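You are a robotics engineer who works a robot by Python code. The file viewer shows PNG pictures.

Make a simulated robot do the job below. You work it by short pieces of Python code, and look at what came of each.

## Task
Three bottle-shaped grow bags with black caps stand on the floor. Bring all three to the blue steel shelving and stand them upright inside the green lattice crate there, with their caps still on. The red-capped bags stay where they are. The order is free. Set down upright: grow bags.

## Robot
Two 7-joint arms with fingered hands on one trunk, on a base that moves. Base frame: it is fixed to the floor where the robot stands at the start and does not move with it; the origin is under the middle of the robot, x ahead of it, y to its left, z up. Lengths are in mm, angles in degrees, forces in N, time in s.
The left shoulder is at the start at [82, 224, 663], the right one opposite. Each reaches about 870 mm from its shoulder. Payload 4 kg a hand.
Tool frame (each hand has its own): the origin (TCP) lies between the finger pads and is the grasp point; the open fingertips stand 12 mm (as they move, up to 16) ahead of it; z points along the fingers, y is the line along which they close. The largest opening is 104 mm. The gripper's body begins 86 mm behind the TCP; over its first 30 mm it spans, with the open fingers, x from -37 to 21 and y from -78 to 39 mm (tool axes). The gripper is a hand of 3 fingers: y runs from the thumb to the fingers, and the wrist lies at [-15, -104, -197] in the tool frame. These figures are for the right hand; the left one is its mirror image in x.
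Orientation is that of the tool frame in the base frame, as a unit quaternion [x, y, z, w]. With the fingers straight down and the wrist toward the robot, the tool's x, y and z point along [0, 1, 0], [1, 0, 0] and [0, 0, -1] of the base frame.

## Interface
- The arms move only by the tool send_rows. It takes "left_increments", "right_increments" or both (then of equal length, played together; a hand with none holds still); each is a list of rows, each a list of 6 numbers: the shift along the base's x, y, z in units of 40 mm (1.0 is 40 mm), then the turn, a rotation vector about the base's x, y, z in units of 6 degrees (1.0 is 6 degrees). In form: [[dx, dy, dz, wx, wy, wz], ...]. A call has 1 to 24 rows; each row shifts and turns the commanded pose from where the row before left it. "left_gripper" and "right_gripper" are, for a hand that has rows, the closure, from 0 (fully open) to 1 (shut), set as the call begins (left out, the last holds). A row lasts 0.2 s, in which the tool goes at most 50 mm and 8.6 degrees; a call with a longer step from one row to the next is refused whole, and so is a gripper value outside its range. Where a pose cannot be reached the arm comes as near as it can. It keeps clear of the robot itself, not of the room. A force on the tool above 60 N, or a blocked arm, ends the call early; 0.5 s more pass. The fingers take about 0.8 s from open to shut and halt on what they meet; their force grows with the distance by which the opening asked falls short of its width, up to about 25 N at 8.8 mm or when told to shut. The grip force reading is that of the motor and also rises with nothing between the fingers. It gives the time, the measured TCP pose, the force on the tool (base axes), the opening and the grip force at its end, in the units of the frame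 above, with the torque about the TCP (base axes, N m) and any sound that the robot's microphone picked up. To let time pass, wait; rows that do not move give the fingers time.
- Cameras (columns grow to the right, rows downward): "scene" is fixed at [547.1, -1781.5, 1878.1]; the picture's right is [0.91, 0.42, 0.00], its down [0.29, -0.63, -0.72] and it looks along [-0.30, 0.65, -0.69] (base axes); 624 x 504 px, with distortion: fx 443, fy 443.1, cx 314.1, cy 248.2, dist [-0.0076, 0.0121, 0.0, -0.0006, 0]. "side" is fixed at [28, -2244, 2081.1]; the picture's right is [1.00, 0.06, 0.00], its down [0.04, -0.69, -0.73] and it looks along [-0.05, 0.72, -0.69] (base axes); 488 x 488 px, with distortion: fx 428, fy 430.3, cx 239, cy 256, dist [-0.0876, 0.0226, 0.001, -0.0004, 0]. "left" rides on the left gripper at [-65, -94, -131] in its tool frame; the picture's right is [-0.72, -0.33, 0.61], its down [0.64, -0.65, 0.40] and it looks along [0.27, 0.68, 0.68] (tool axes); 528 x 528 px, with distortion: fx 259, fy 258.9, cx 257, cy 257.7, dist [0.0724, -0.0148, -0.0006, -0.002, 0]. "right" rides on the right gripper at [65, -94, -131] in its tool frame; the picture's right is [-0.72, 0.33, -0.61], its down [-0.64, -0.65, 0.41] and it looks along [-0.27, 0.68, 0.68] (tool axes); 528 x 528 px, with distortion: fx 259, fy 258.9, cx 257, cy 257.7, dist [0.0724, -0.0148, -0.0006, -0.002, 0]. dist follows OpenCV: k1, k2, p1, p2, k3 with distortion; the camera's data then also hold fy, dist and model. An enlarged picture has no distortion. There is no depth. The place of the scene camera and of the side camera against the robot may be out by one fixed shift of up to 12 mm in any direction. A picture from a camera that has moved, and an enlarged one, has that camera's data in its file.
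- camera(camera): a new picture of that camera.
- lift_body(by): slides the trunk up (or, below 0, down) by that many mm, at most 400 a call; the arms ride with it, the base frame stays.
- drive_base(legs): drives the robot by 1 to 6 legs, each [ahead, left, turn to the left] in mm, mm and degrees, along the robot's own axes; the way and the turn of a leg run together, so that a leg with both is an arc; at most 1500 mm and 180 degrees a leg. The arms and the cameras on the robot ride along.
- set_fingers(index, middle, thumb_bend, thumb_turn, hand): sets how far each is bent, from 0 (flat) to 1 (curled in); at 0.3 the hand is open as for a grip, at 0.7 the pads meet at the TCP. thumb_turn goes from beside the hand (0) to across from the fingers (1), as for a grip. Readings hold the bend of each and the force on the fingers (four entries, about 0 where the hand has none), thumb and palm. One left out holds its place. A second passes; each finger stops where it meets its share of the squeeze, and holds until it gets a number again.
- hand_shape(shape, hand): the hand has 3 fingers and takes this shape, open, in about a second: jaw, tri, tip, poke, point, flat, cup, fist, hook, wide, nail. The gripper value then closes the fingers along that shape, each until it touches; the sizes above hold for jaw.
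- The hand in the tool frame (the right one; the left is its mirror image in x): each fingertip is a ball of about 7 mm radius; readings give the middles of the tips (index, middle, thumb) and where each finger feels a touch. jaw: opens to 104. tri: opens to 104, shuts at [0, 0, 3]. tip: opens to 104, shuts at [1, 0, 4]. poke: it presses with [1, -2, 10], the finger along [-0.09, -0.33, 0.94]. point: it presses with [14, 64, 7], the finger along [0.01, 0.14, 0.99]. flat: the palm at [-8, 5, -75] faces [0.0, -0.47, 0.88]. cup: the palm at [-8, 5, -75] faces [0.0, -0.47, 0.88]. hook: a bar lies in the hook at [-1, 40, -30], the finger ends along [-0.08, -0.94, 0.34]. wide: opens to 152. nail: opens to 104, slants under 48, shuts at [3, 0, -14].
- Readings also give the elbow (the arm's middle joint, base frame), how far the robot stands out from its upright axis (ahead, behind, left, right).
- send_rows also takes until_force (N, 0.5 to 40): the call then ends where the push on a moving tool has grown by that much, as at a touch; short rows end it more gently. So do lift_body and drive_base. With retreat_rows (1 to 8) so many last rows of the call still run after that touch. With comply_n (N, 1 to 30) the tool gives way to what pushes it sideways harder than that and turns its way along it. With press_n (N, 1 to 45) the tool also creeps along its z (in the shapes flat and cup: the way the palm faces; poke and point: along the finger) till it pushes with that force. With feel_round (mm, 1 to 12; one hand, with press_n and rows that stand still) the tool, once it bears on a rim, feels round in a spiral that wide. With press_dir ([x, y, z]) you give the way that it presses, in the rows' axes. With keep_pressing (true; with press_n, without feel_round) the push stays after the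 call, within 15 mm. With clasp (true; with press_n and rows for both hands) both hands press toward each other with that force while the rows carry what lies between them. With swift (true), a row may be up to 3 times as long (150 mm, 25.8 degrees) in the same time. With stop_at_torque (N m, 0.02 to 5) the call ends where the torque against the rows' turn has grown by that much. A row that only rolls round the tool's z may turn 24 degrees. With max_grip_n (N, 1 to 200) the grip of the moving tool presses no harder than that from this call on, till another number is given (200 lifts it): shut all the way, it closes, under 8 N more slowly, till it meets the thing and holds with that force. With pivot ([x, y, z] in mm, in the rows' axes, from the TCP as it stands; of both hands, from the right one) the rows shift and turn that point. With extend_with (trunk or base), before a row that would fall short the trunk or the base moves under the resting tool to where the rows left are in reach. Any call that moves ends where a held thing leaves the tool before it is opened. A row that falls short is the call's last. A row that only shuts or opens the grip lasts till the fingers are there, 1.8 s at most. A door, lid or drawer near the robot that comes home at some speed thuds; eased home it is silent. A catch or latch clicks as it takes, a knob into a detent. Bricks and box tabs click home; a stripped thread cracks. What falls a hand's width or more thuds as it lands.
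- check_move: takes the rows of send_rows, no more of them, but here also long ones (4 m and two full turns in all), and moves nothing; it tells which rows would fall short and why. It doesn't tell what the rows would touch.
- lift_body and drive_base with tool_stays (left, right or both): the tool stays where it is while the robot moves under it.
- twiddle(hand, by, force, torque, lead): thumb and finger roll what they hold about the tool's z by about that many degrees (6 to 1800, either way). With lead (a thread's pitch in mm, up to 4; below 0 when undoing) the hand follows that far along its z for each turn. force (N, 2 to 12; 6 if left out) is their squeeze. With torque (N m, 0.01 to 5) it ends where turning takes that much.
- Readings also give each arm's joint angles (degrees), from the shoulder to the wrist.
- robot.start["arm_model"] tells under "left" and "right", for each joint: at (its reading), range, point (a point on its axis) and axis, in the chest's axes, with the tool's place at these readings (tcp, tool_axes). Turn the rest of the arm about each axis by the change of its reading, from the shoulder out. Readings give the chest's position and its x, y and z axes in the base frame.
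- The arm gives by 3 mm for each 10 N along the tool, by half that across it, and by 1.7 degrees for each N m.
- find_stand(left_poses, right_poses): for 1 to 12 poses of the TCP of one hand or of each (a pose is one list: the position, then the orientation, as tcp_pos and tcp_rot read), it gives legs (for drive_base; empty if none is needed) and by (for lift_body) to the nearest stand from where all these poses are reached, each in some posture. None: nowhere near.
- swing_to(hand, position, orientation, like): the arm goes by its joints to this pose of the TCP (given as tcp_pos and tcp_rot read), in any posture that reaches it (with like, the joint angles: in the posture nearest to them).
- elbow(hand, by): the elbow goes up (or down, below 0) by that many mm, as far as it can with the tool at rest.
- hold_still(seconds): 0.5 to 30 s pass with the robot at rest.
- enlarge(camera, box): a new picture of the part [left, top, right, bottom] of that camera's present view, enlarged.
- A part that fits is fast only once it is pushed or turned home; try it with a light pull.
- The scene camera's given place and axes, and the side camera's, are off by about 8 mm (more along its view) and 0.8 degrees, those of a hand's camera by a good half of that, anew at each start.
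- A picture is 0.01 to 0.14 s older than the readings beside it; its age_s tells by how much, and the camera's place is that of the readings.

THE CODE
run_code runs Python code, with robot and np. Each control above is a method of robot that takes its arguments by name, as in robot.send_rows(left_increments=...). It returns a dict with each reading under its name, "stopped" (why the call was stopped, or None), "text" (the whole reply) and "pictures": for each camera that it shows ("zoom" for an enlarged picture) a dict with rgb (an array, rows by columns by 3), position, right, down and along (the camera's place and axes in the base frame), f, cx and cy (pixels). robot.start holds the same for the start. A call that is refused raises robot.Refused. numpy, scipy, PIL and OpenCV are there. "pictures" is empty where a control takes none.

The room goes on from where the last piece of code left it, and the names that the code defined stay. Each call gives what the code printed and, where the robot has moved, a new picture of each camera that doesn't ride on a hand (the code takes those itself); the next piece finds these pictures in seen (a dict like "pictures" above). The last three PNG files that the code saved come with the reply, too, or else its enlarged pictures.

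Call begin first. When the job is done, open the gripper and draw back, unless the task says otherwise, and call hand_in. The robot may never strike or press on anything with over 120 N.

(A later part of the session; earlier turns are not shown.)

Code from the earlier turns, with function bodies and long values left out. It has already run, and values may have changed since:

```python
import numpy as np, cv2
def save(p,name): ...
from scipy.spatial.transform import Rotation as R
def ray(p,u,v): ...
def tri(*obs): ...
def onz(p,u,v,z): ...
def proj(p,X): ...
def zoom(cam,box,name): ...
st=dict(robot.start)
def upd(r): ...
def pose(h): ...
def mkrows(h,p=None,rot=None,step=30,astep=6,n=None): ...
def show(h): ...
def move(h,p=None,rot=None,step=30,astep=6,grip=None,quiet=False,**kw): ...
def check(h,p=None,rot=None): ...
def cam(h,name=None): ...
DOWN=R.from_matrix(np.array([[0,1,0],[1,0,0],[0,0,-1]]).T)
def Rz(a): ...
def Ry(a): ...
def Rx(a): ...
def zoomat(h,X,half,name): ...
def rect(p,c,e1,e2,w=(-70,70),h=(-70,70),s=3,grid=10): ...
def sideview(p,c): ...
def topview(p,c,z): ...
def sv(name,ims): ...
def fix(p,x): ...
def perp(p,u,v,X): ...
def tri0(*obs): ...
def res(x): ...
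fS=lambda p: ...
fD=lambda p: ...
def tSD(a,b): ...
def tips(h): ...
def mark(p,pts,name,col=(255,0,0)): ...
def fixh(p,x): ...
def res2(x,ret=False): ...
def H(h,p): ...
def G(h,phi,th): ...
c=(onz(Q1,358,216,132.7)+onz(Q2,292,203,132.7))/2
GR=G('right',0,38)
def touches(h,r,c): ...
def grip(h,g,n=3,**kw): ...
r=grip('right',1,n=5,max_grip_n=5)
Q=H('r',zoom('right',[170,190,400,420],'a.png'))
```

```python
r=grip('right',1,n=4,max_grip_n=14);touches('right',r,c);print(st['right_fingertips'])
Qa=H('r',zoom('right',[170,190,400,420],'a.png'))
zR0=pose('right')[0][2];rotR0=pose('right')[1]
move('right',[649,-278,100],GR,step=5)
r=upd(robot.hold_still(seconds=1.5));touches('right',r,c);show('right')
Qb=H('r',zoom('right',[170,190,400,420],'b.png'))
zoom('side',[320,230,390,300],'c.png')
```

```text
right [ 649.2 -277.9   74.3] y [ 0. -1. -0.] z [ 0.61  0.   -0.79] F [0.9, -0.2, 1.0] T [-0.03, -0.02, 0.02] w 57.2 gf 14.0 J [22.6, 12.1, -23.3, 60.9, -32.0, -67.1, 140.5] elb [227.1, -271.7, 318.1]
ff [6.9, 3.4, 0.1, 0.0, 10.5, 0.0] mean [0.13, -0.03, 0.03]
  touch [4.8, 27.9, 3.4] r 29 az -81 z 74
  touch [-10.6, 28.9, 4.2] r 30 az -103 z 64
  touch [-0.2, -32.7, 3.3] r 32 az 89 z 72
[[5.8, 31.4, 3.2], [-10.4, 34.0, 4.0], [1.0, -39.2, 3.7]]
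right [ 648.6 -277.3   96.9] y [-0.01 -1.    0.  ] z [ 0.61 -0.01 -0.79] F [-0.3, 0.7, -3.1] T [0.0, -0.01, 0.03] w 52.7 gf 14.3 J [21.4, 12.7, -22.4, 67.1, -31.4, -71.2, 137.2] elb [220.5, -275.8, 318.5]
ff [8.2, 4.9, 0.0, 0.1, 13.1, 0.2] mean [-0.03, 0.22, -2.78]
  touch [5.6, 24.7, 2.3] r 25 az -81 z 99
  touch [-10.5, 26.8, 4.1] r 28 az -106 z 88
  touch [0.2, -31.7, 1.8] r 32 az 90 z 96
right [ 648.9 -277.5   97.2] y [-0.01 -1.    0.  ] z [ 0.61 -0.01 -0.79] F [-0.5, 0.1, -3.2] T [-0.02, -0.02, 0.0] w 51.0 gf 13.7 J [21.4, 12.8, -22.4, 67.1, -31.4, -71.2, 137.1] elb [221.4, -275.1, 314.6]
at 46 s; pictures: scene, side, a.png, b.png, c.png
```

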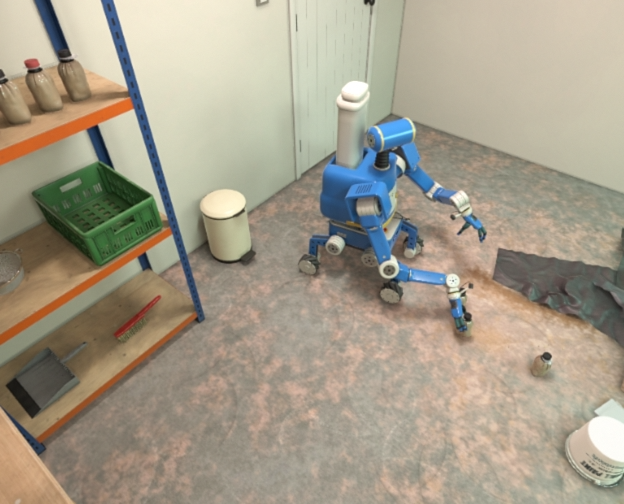

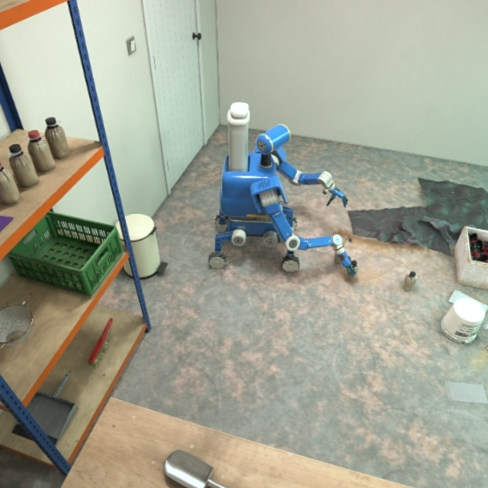

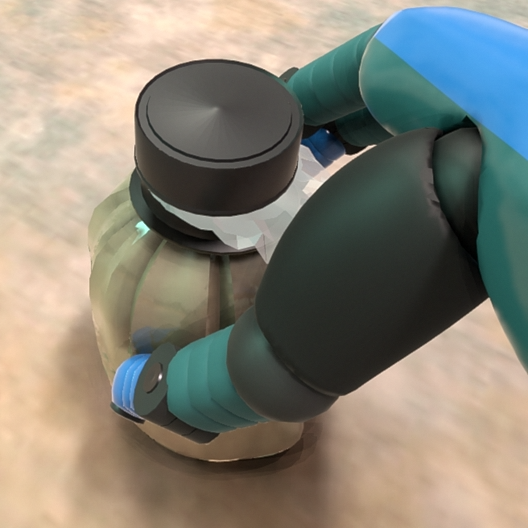

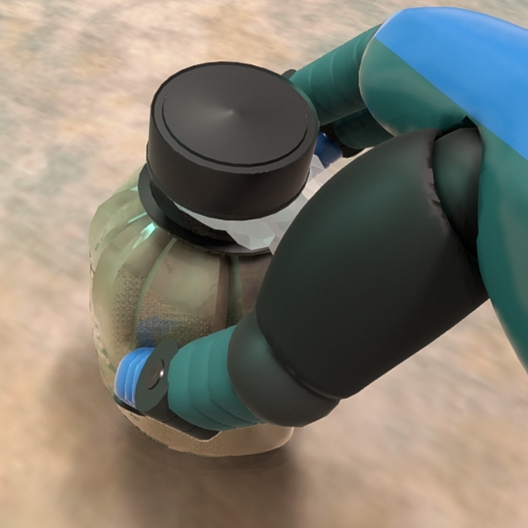

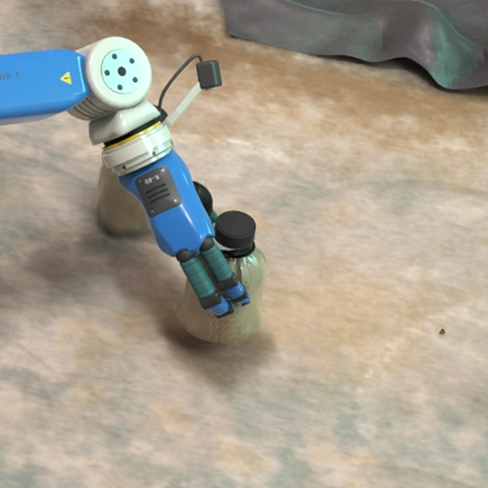

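```python
r=grip('right',1,n=4,max_grip_n=9);touches('right',r,c)
for i in range(3):
    r=upd(robot.hold_still(seconds=2));print(r['t'],st['right_grip_width'],st['right_grip_force'],st['right_finger forces'],r['right_mean force'])
Qb=H('r',zoom('right',[170,190,400,420],'b.png'))
zoom('scene',[425,270,505,350],'a.png')
zoom('side',[320,230,390,300],'c.png')
```

```text
right [ 648.9 -277.4   97.2] y [-0.01 -1.    0.  ] z [ 0.61 -0.01 -0.79] F [0.1, 0.1, -2.6] T [-0.01, -0.01, -0.01] w 51.6 gf 8.7 J [21.4, 12.7, -22.4, 67.1, -31.4, -71.2, 137.1] elb [221.4, -275.1, 314.6]
ff [5.4, 3.2, 0.0, 0.0, 8.6, 0.0] mean [0.14, 0.21, -2.7]
  touch [6.5, 26.3, 4.1] r 27 az -77 z 98
  touch [-10.5, 26.9, 4.4] r 28 az -105 z 87
  touch [0.0, -33.2, 2.6] r 33 az 90 z 95
48.7 51.6 9.2 [5.4, 3.1, 0.1, 0.0, 8.6, 0.0] [-0.09, -0.22, -2.79]
50.7 51.6 9.4 [5.4, 3.1, 0.0, 0.1, 8.6, 0.1] [0.18, 0.09, -2.55]
52.7 51.6 9.5 [5.4, 3.0, 0.1, 0.0, 8.6, 0.0] [0.09, -0.01, -2.74]
at 53 s; pictures: scene, side, b.png, a.png, c.png
```

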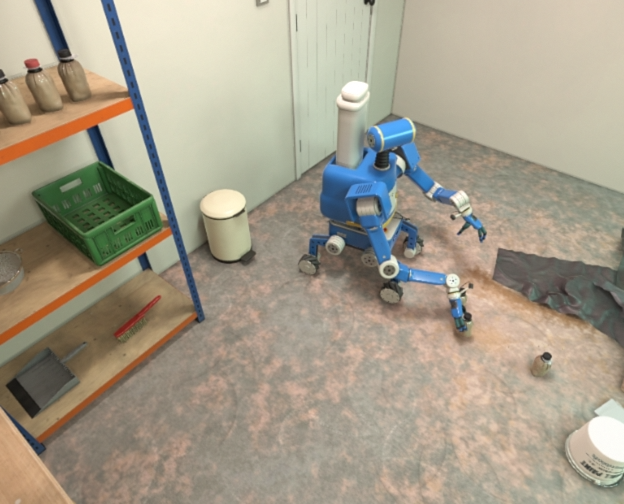

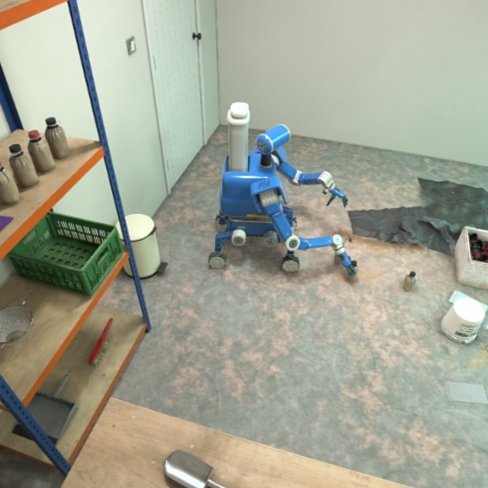

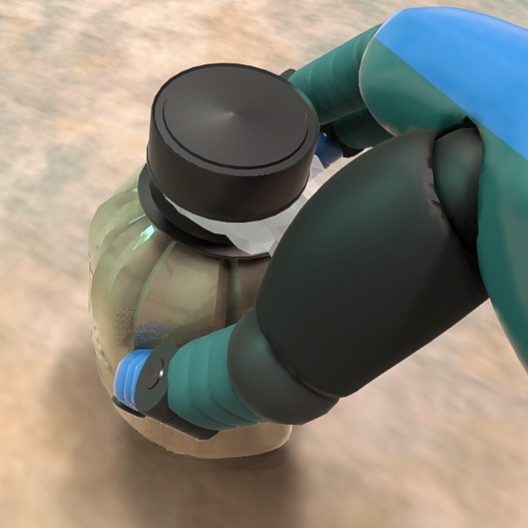

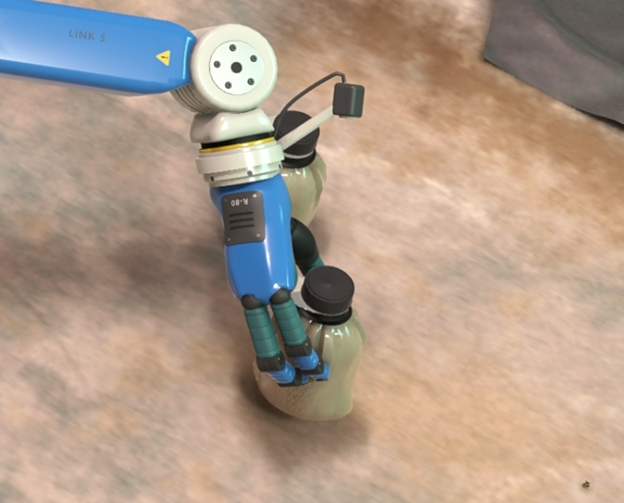

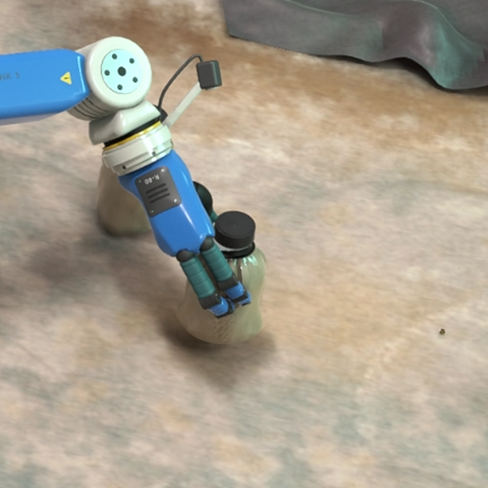

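```python
move('right',[640,-278,250],GR,step=15)
move('left',[480,240,330],DOWN,step=20)
move('right',[530,-250,280],G('right',35,38),step=15,astep=3)
r=upd(robot.lift_body(by=330));print(r['stopped']);show('right')
r=upd(robot.lift_body(by=320));print(r['stopped']);show('right');show('left')
print(st['stands out'],st['chest position'],st['right_finger forces'])
Qb=H('r',zoom('right',[170,190,400,420],'b.png'))
```

```text
right [ 641.2 -279.2  250.4] y [ 0. -1. -0.] z [ 0.62  0.   -0.78] F [-1.0, 0.0, -2.7] T [-0.03, -0.02, 0.01] w 52.5 gf 9.2 J [21.3, 17.6, -18.2, 95.2, -24.8, -91.6, 120.4] elb [221.4, -301.1, 323.8]
left [482.5 240.3 329.7] y [ 1. -0.  0.] z [ 0. -0. -1.] F [-0.2, 0.2, 0.3] T [0.02, -0.03, 0.02] w 103.6 gf 0.0 J [11.6, 45.4, -11.5, 132.9, 31.0, -92.1, 38.8] elb [160.4, 445.5, 383.1]
right [ 528.8 -249.9  281.7] y [ 0.57 -0.82 -0.  ] z [ 0.5   0.35 -0.79] F [0.0, -0.6, -2.6] T [0.0, 0.04, -0.03] w 52.5 gf 8.8 J [0.3, 35.5, -16.8, 127.5, -1.7, -77.5, 100.4] elb [102.6, -407.7, 335.0]
None
right [ 529.7 -250.1  610.4] y [ 0.57 -0.82 -0.  ] z [ 0.5   0.35 -0.79] F [-0.4, -0.4, -1.7] T [0.01, 0.01, 0.0] w 52.5 gf 9.2 J [0.3, 35.7, -17.0, 127.6, -1.7, -77.5, 100.8] elb [98.8, -404.2, 668.0]
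None
right [ 530.3 -249.2  930.7] y [ 0.57 -0.82 -0.  ] z [ 0.5   0.35 -0.79] F [-0.3, -0.1, -2.3] T [-0.01, 0.0, -0.02] w 51.7 gf 9.3 J [0.2, 35.7, -16.9, 127.6, -1.8, -77.5, 100.7] elb [101.9, -405.2, 987.6]
left [482.  240.9 981. ] y [1. 0. 0.] z [ 0.  0. -1.] F [-0.2, -0.6, -0.9] T [-0.02, -0.01, 0.01] w 103.6 gf 0.1 J [11.6, 45.5, -11.6, 132.9, 31.1, -92.1, 38.9] elb [157.6, 445.1, 1032.4]
[564.0, 347.0, 524.0, 481.0] [3.0, -0.5, 1249.7] [4.9, 3.2, 0.0, 0.0, 7.9, 0.0]
at 69 s; pictures: scene, side, b.png
```

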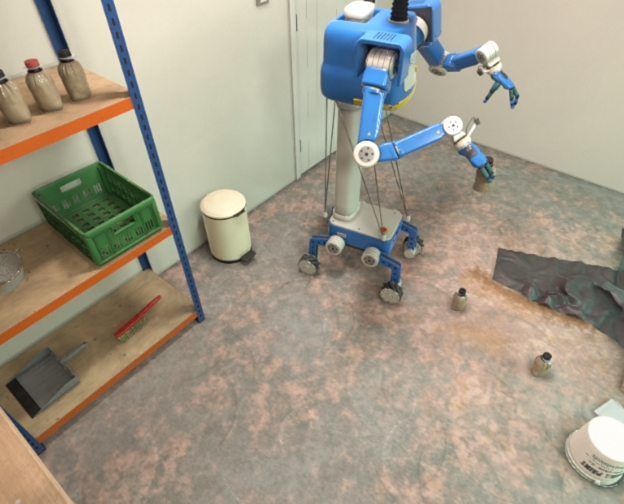

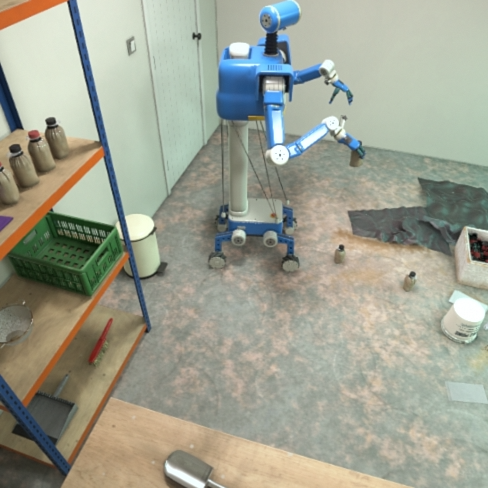

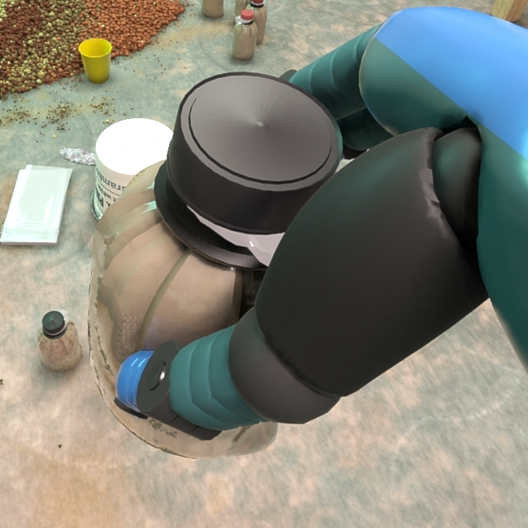

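```python
cam('right','a.png')
zoom('side',[320,105,400,185],'b.png')
zoom('right',[220,140,320,240],'c.png')
```

```text
at 69 s; pictures: a.png, b.png, c.png
```

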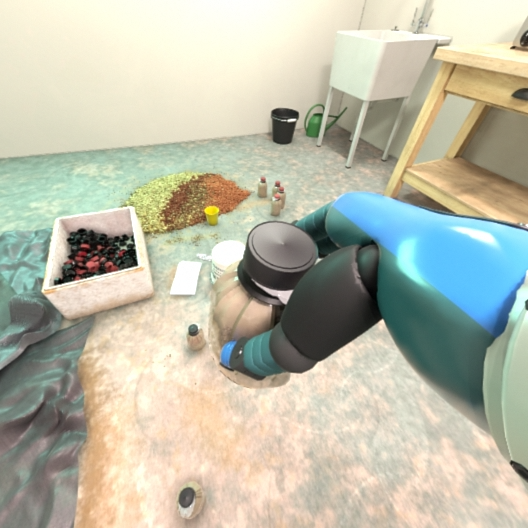

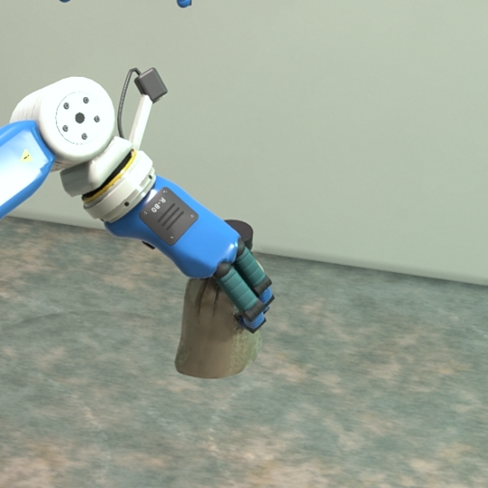

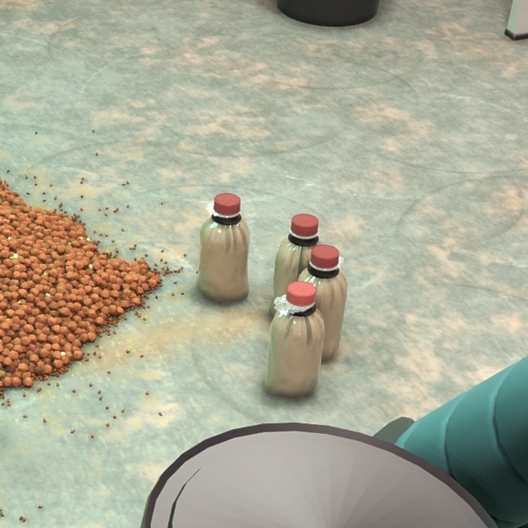

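```python
def lookrot(h,d):
    # tool rotation, least change from the present one, that points the camera along d
    p,r=pose(h);a=r.apply([0.27 if h=='left' else -0.27,0.68,0.68]);a/=np.linalg.norm(a);d=np.array(d,float)/np.linalg.norm(d)
    return R.align_vectors([d],[a])[0]*r
RL=Rz(-65)*Ry(-20)*DOWN
check('left',[520,90,930],RL)
move('left',[520,90,930],RL,astep=5)
pr=pose('right')[0]
Q=H('l',zoomat('left',pr,65,'a.png'))
def sideview2(p,c,z0):
    d=np.array([c[0],c[1],0.])-p['position'];d[2]=0;d/=np.linalg.norm(d)
    e1=np.array([d[1],-d[0],0]);print('e1',e1.round(2))
    return rect(p,[c[0],c[1],z0],e1,[0,0,1],(-70,70),(-30,160))
Qs=fD(zoom('side',[320,105,400,185],'c.png'))
sv('b.png',[sideview2(Q,pr,pr[2]-74),sideview2(Qs,pr,pr[2]-74)])
```

```text
every row is in reach
left fingertips at the last pose, as now bent (base frame): [[538.0, 36.0, 948.0], [554.0, 42.0, 947.0], [497.0, 139.0, 909.0]]
left [517.9  90.  931.4] y [ 0.39 -0.85  0.34] z [ 0.15 -0.31 -0.94] F [0.3, 0.9, 0.9] T [-0.02, 0.02, 0.03] w 103.6 gf 0.0 J [18.9, 42.9, -25.9, 109.2, 76.6, -52.0, -33.9] elb [198.2, 424.5, 1029.2]
e1 [-0.96 -0.28  0.  ]
e1 [ 0.97 -0.24  0.  ]
at 73 s; pictures: scene, side, a.png, c.png, b.png
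```

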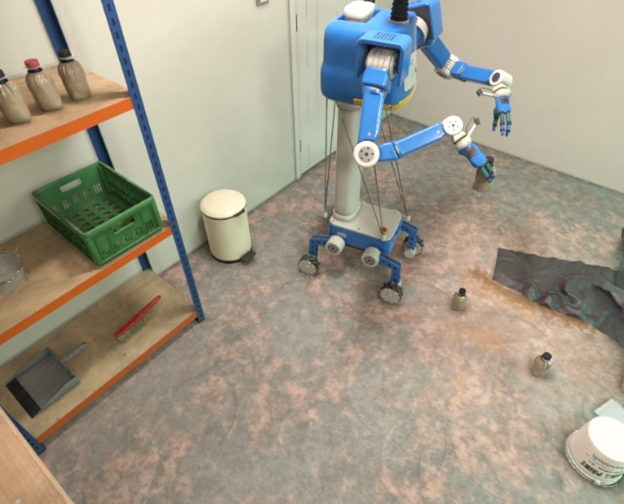

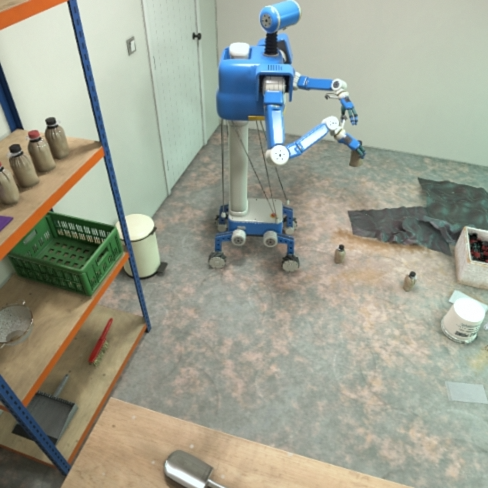

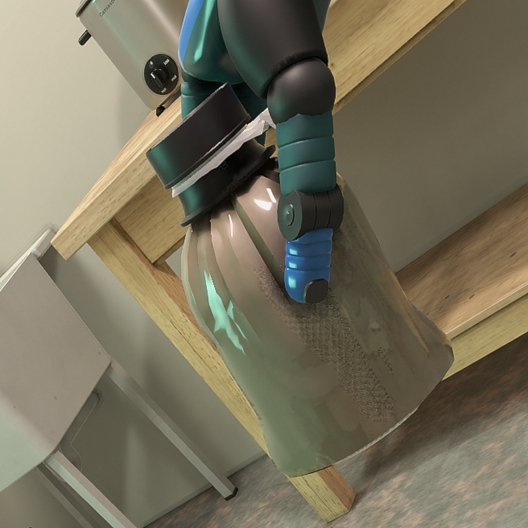

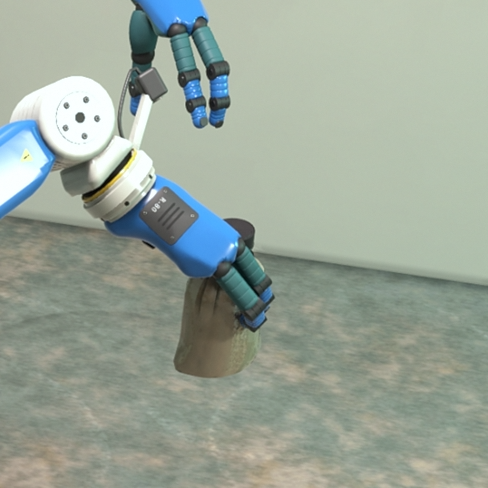

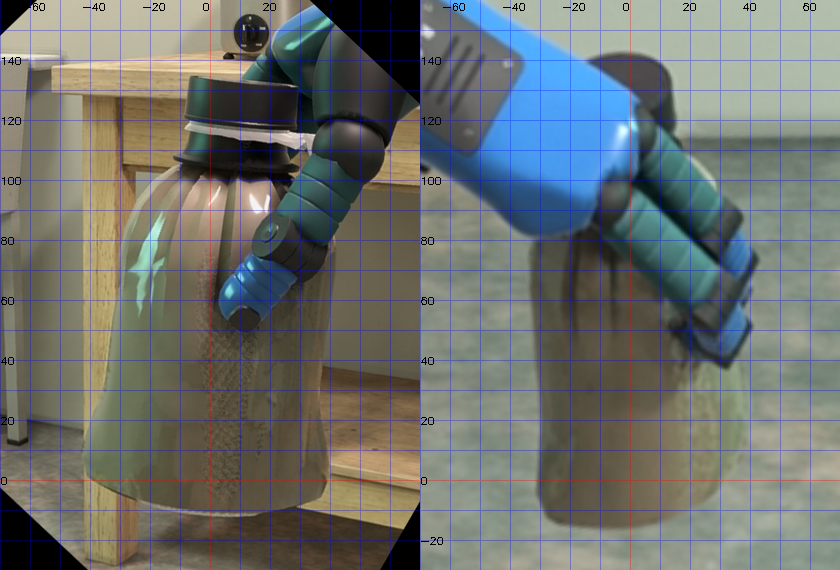

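```python
def base(): return np.array(st['robot x, y, heading'],float)
def drive(legs,**kw):
    r=upd(robot.drive_base(legs=legs,**kw));print('drive',r['stopped'],st['robot x, y, heading'],st['stands out'],'R',st['right_grip_width'],st['right_finger forces'],'L',st['left_grip_width']);return r
def goto(x,y,hd=None,**kw):
    b=base();d=Rz(-b[2]).apply([x-b[0],y-b[1],0]);legs=[]
    if np.hypot(*d[:2])>1: legs.append([float(d[0]),float(d[1]),0.])
    if hd is not None and abs((hd-b[2]+180)%360-180)>.2: legs.append([0.,0.,float((hd-b[2]+180)%360-180)])
    return drive(legs,**kw)
goto(140,-1050)
Qb=H('r',zoom('right',[170,190,400,420],'a.png'))
drive([[0,0,167]])
Qb=H('r',zoom('right',[170,190,400,420],'a.png'))
R1=H('r',cam('right','b.png'));L1=H('l',cam('left','c.png'))
```

```text
drive None [140.0, -1059.2, 0.3] [565.0, 347.0, 508.0, 479.0] R 52.6 [4.8, 3.5, 0.0, 0.0, 8.0, 0.1] L 103.6
drive None [142.7, -1059.9, 167.7] [565.0, 335.0, 506.0, 481.0] R 52.3 [5.0, 3.4, 0.0, 0.0, 7.9, 0.0] L 103.6
at 86 s; pictures: scene, side, a.png, b.png, c.png
```

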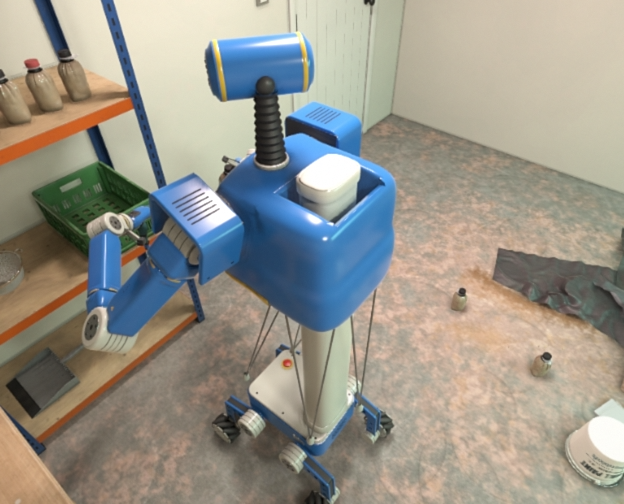

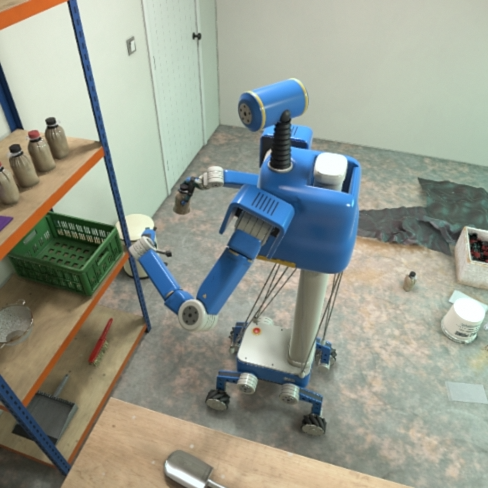

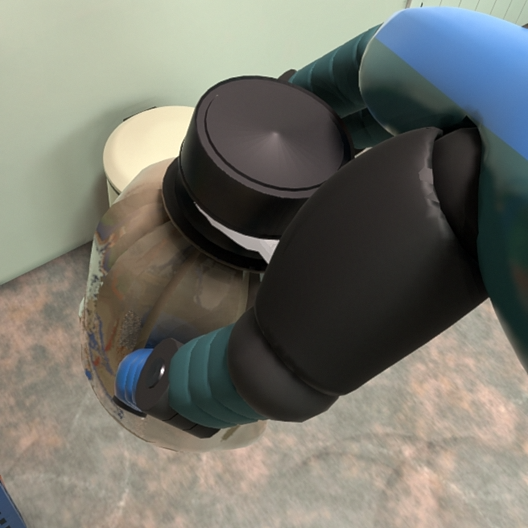

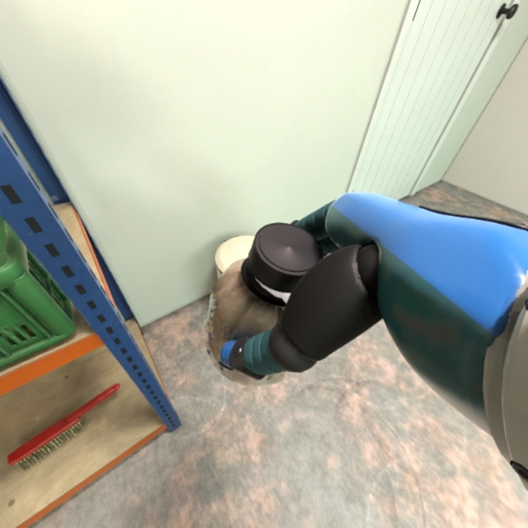

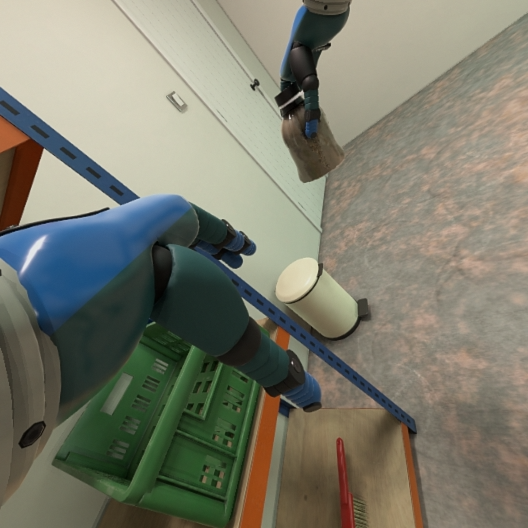

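```python
def rb(f,l,z):
    b=base();return np.array([b[0],b[1],0])+Rz(b[2]).apply([f,l,z])
def rbR(r): return Rz(base()[2])*r
move('left',rb(560,270,1060),rbR(Rz(-10)*DOWN),astep=5)
L2=H('l',cam('left'))
L2z=H('l',zoomat('left',[-780,-920,760],130,'a.png'))
move('left',rb(600,60,1090),rbR(Rz(15)*DOWN),astep=5)
L3=H('l',cam('left','c.png'))
L3z=H('l',zoomat('left',[-780,-920,760],140,'b.png'))
```

```text
left [ -464.1 -1203.   1058.7] y [-0.93  0.38 -0.  ] z [ 0. -0. -1.] F [0.3, -0.1, 0.1] T [0.0, -0.03, 0.02] w 103.6 gf 0.0 J [29.4, 58.1, -13.0, 116.7, 53.9, -84.7, 29.0] elb [-180.9, -1476.7, 1123.6]
left [-454.7 -989.3 1088.2] y [-1.   -0.04  0.01] z [-0.01 -0.01 -1.  ] F [-0.7, -0.1, 0.1] T [0.0, -0.03, 0.0] w 103.6 gf 0.0 J [58.7, 27.6, -37.4, 104.7, 27.6, -111.8, 66.8] elb [-284.9, -1273.3, 1130.7]
at 92 s; pictures: scene, side, a.png, c.png, b.png
```

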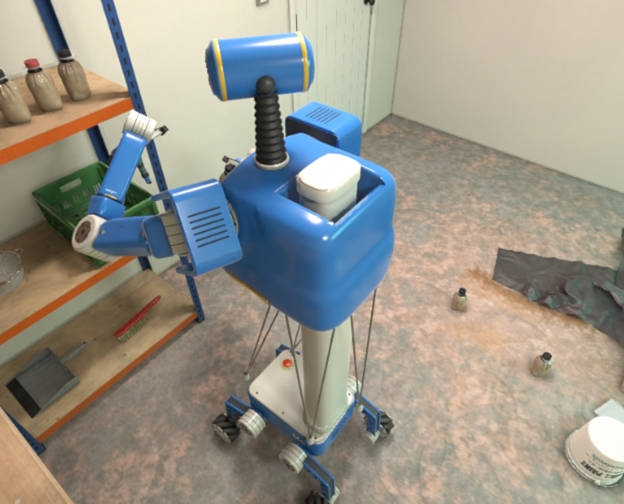

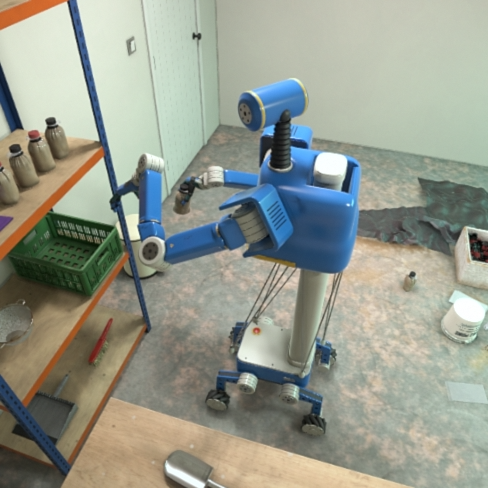

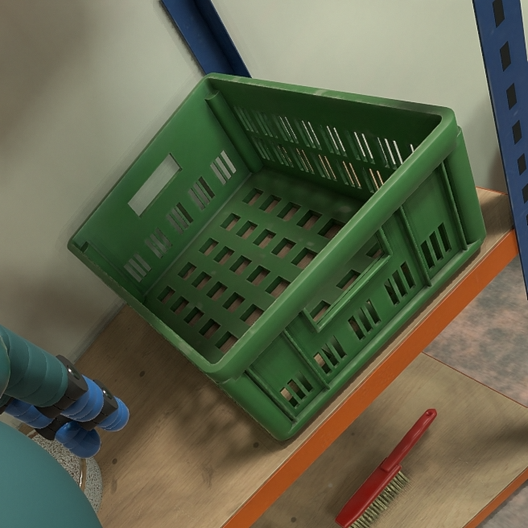

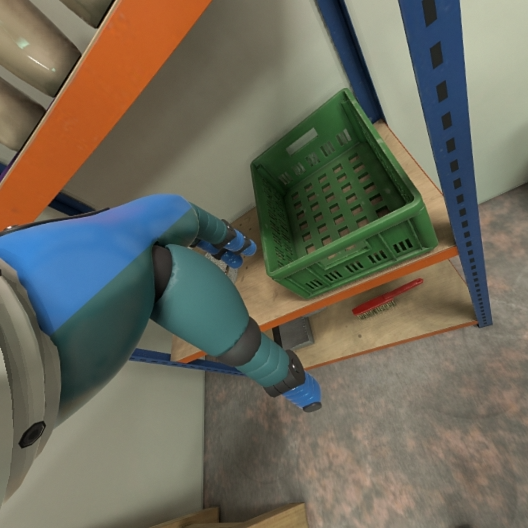

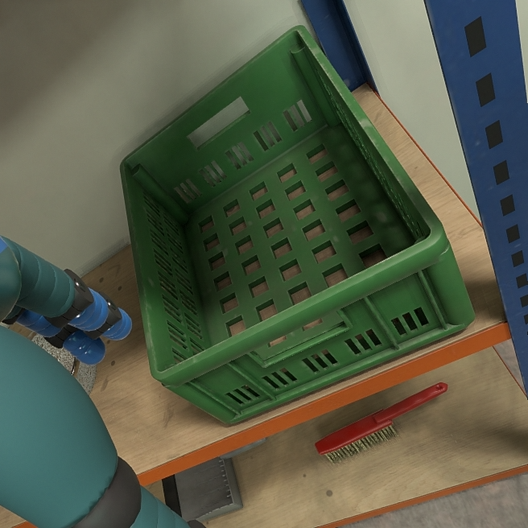

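```python
pts={'rim BL':((72,245),(124,164)),'rim BR':((211,76),(300,28)),'rim FR':((449,112),(441,232)),'rim FL':((217,370),(160,377)),
'floor BR':((262,168),(334,127)),'floor BL':((143,302),(186,214)),'shelf FR':((515,229),(505,323)),'slot':((168,155),(241,97)),'hole':((255,190),(322,146)),'brush':((433,412),(443,385))}
O=np.array([-602,-762,0.]);HD=167.
def toS(X): return Rz(-HD).apply(np.array(X,float)-O).round(1)
def W(d,l,z): return O+Rz(HD).apply([d,l,z])
for k,(a,b) in pts.items():
    X,e=tri((L2z,*a),(L3z,*b));print(k,X,e,toS(X))
ed=Rz(HD).apply([1,0,0]);el=Rz(HD).apply([0,1,0])
sv('a.png',[rect(p,W(0,0,830),-el,ed,(-420,60),(-60,460),s=1.3,grid=50) for p in(L2z,L3z)])
sv('b.png',[rect(p,W(0,0,675),-el,ed,(-420,60),(-60,460),s=1.3,grid=50) for p in(L2z,L3z)])
```

```text
rim BL [-1054.2  -984.7   828.1] [1.3, 1.3] [390.5 318.7 828.1]
rim BR [-980.7 -708.9  831.9] [1.6, 1.6] [380.9  33.4 831.9]
rim FR [-618.3 -801.   833.4] [0.3, 0.3] [  7.1  41.7 833.4]
rim FL [ -685.9 -1078.1   829.3] [0.1, 0.1] [ 10.6 326.9 829.3]
floor BR [-956.5 -730.9  692. ] [1.8, 1.8] [352.4  49.4 692. ]
floor BL [-1068.   -968.9   662.3] [5.3, 5.3] [407.5 306.4 662.3]
shelf FR [-596.  -782.4  666.5] [1.4, 1.4] [-10.4  18.5 666.5]
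slot [-1020.2  -802.4   795.3] [0.5, 0.5] [398.4 133.4 795.3]
hole [-964.1 -754.3  673.3] [1.4, 1.4] [354.6  74.  673.3]
brush [-777.1 -813.3  158.3] [3.0, 3.0] [159.1  89.4 158.3]
at 92 s; pictures: a.png, b.png
```

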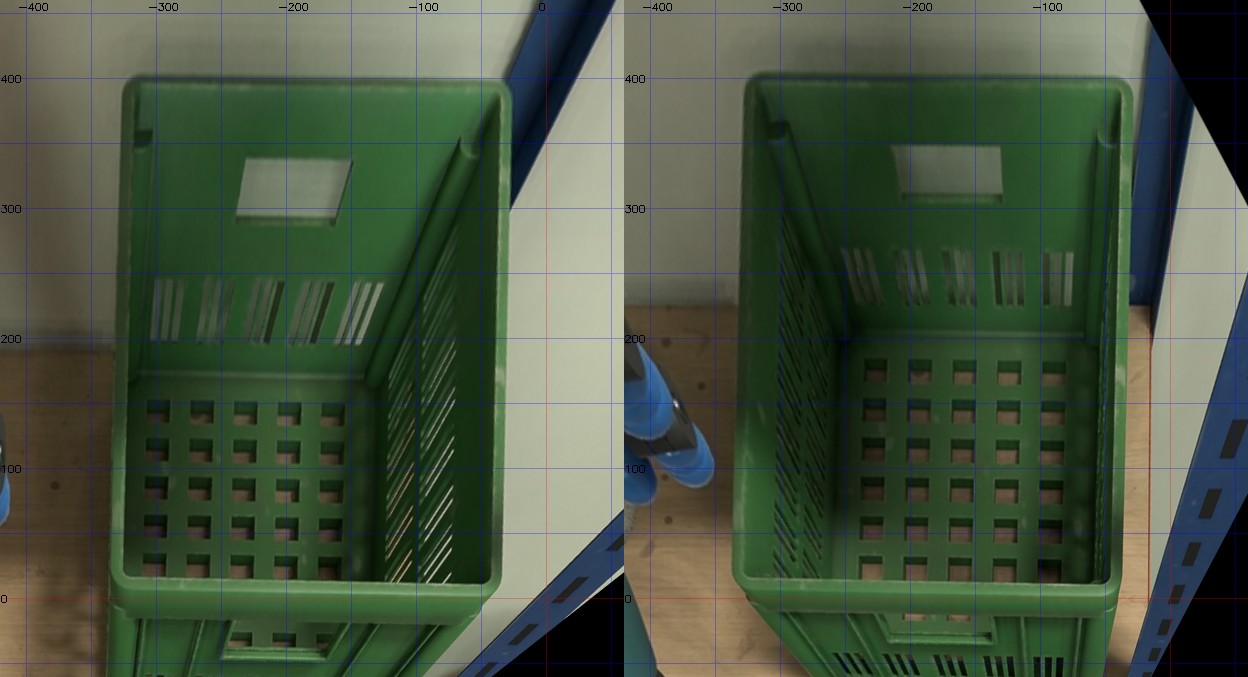

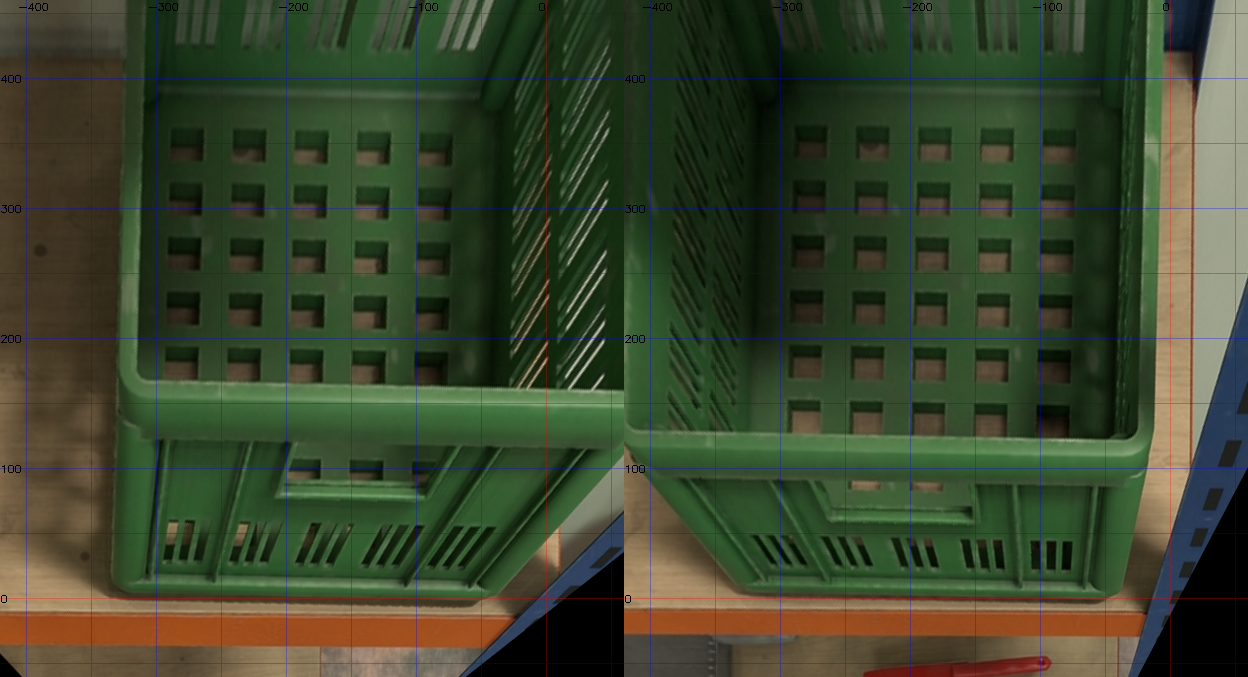

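```python
move('left',rb(500,190,1010),rbR(Rz(-15)*Ry(-18)*DOWN),astep=5)
r=upd(robot.lift_body(by=-50,tool_stays='both'));print(r['stopped'],st['chest position'])
move('right',rb(600,-150,945),rbR(G('right',45,38)),step=12,astep=2)
print(st['stands out'],st['right_finger forces'])
pr=pose('right')[0]
cam('left','a.png')
Q=H('l',zoomat('left',pr,65,'c.png'))
Qs=fD(zoomat('side',pr,35,'c.png'))
sv('b.png',[sideview2(Q,pr,pr[2]-74),sideview2(Qs,pr,pr[2]-74)])
Qb=H('r',zoom('right',[170,190,400,420],'c.png'))
```

```text
left [ -385.7 -1137.8  1010.5] y [-0.85  0.43  0.31] z [-0.27  0.15 -0.95] F [0.5, 0.5, -0.1] T [0.01, 0.04, -0.01] w 103.6 gf 0.1 J [13.8, 63.0, -24.0, 138.1, 27.0, -62.8, 48.5] elb [-115.9, -1515.0, 1110.6]
None [140.4, -1058.1, 1200.6]
right [-411.5 -784.8  945.9] y [-0.54  0.84 -0.  ] z [-0.52 -0.33 -0.79] F [-0.7, 0.1, -2.7] T [0.02, 0.0, 0.01] w 52.3 gf 8.6 J [21.0, 28.9, -22.6, 119.9, 4.0, -85.2, 94.5] elb [5.6, -661.0, 946.0]
[639.0, 335.0, 583.0, 435.0] [4.6, 3.5, 0.1, 0.1, 8.0, 0.0]
e1 [0.9  0.44 0.  ]
e1 [0.96 0.29 0.  ]
at 99 s; pictures: scene, side, a.png, b.png, c.png
```

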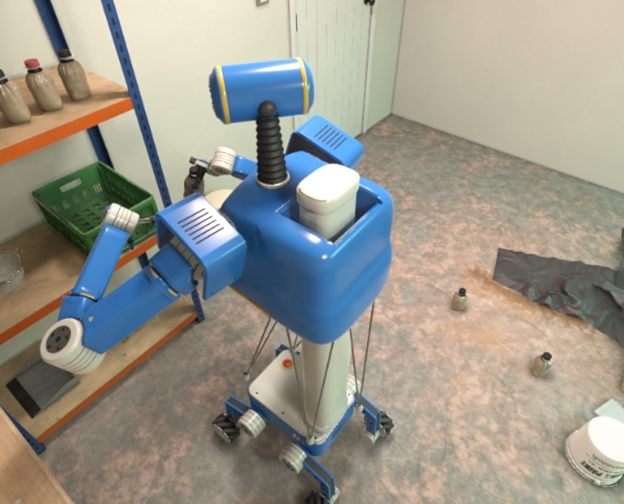

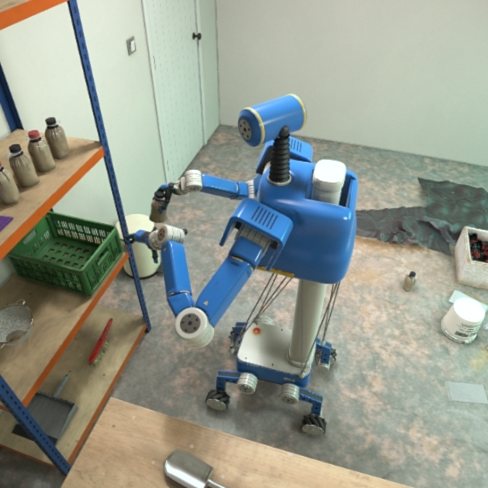

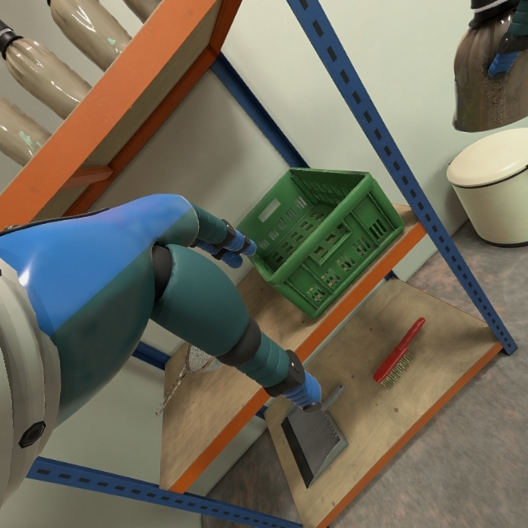

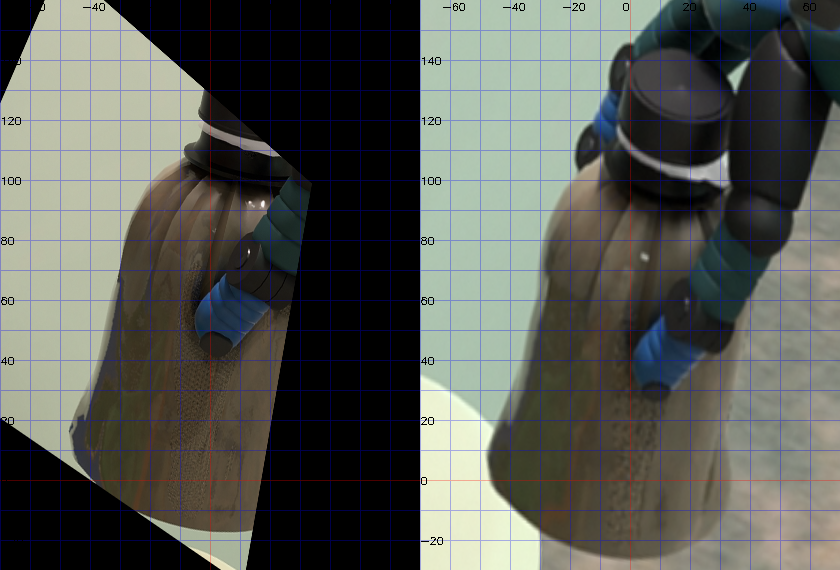

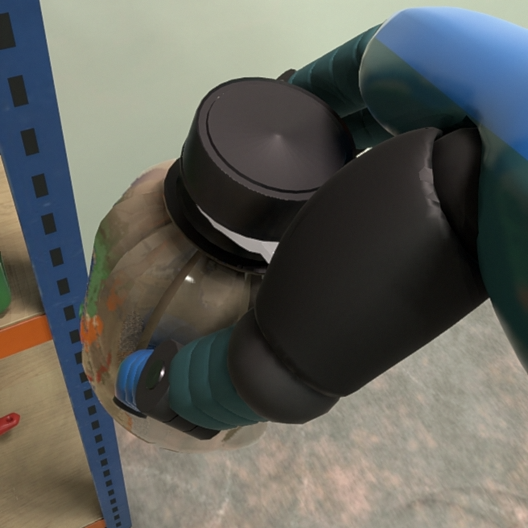

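```python
move('left',rb(500,230,1010),rbR(Rz(-20)*Ry(-18)*DOWN),astep=5)
move('right',rb(590,-38,937),rbR(G('right',50,27)),step=10,astep=2)
T=W(-720,280,0);goto(T[0],T[1],167)
pr=pose('right')[0];print(toS(pr),toS(pose('left')[0]),toS(st['right_elbow']),toS(st['left_elbow']),toS([*base()[:2],0]))
cam('left','a.png')
Q=H('l',zoomat('left',pr,75,'c.png'))
Qs=fD(zoomat('side',pr,35,'c.png'))
sv('b.png',[sideview2(Q,pr,pr[2]-74),sideview2(Qs,pr,pr[2]-74)])
cam('right','c.png')
```

```text
left [ -395.1 -1178.5  1011.2] y [-0.8   0.51  0.31] z [-0.26  0.17 -0.95] F [0.1, 0.3, 0.1] T [0.0, 0.0, 0.02] w 103.6 gf 0.1 J [10.4, 75.4, -11.6, 136.9, 46.6, -53.6, 40.3] elb [-101.9, -1549.5, 1122.4]
right [-424.1 -895.2  937. ] y [-0.61  0.79 -0.  ] z [-0.37 -0.28 -0.89] F [-0.2, 0.3, -2.3] T [0.02, 0.02, 0.03] w 51.7 gf 8.5 J [33.5, 18.1, -35.6, 111.7, -0.8, -98.8, 94.0] elb [-70.3, -717.8, 956.0]
drive None [35.2, -1193.8, 167.1] [631.0, 337.0, 606.0, 357.0] R 51.7 [4.8, 3.4, 0.0, 0.0, 7.9, 0.0] L 103.6
[-130.4  239.9  936.1] [-219.3  510.1 1011.9] [-440.7   -6.2  954.8] [-589.1  809.6 1120.4] [-718.   277.4    0. ]
e1 [0.86 0.5  0.  ]
e1 [0.91 0.42 0.  ]
at 106 s; pictures: scene, side, a.png, b.png, c.png
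```

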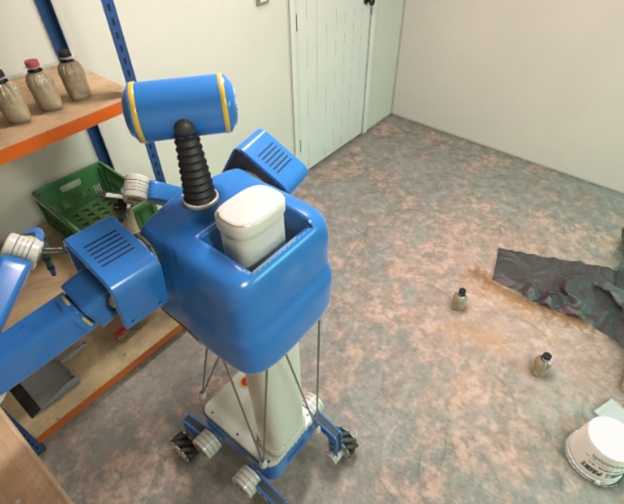

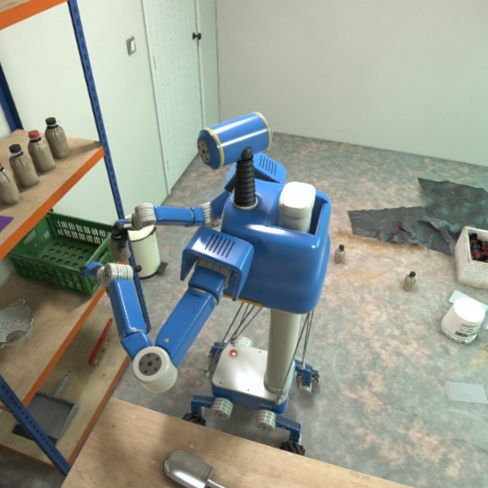

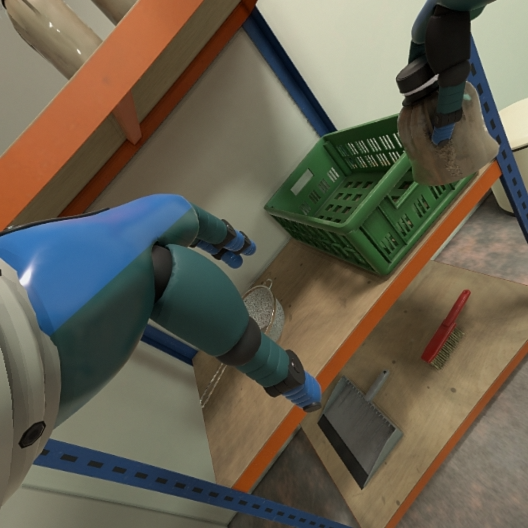

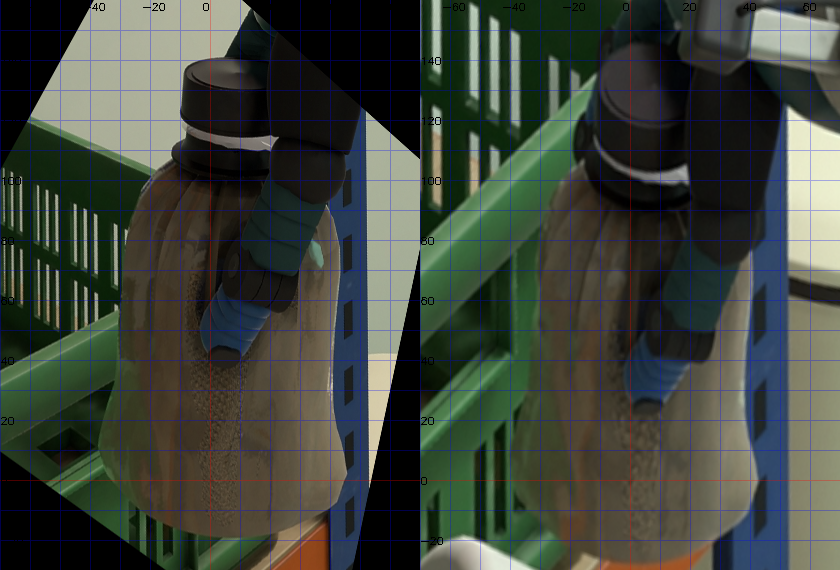

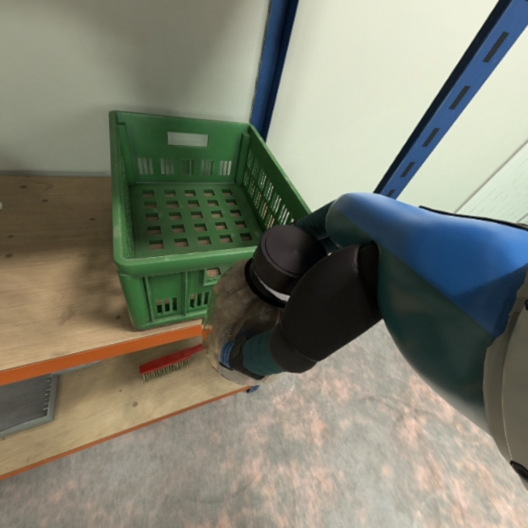

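```python
def ond(p,u,v,d):
    o,r=ray(p,u,v);t=(d-(o-O)@ed)/(r@ed);return toS(o+t*r)
Lx=H('l',cam('left'))
print([ond(Lx,u,v,-12) for u,v in[(240,0),(125,108),(15,220),(165,0),(0,158)]])
pl=pose('left')[0];move('left',pl+[0,0,-35])
drive([[150,0,0]],until_force=6)
pr=pose('right')[0];print(toS(pr))
cam('left','a.png');cam('right','b.png');zoomat('side',pr,80,'c.png')
```

```text
[array([ -12. ,  266.6, 1160.1]), array([ -12. ,  446.6, 1176.8]), array([ -12. ,  611.8, 1181.4]), array([ -12. ,  335.4, 1208.5]), array([ -12. ,  566.8, 1221.4])]
left [ -503.6 -1309.5   975.4] y [-0.8   0.51  0.31] z [-0.26  0.17 -0.95] F [0.1, -0.2, 1.5] T [-0.02, 0.01, 0.03] w 103.6 gf 0.0 J [7.8, 71.7, -15.1, 135.6, 40.3, -51.5, 39.7] elb [-203.2, -1679.6, 1097.2]
drive None [-108.8, -1168.9, 167.4] [630.0, 344.0, 603.0, 355.0] R 51.7 [5.0, 3.6, 0.0, 0.0, 8.1, 0.0] L 103.6
[ 19.7 242.8 936.9]
at 111 s; pictures: scene, side, a.png, b.png, c.png
```

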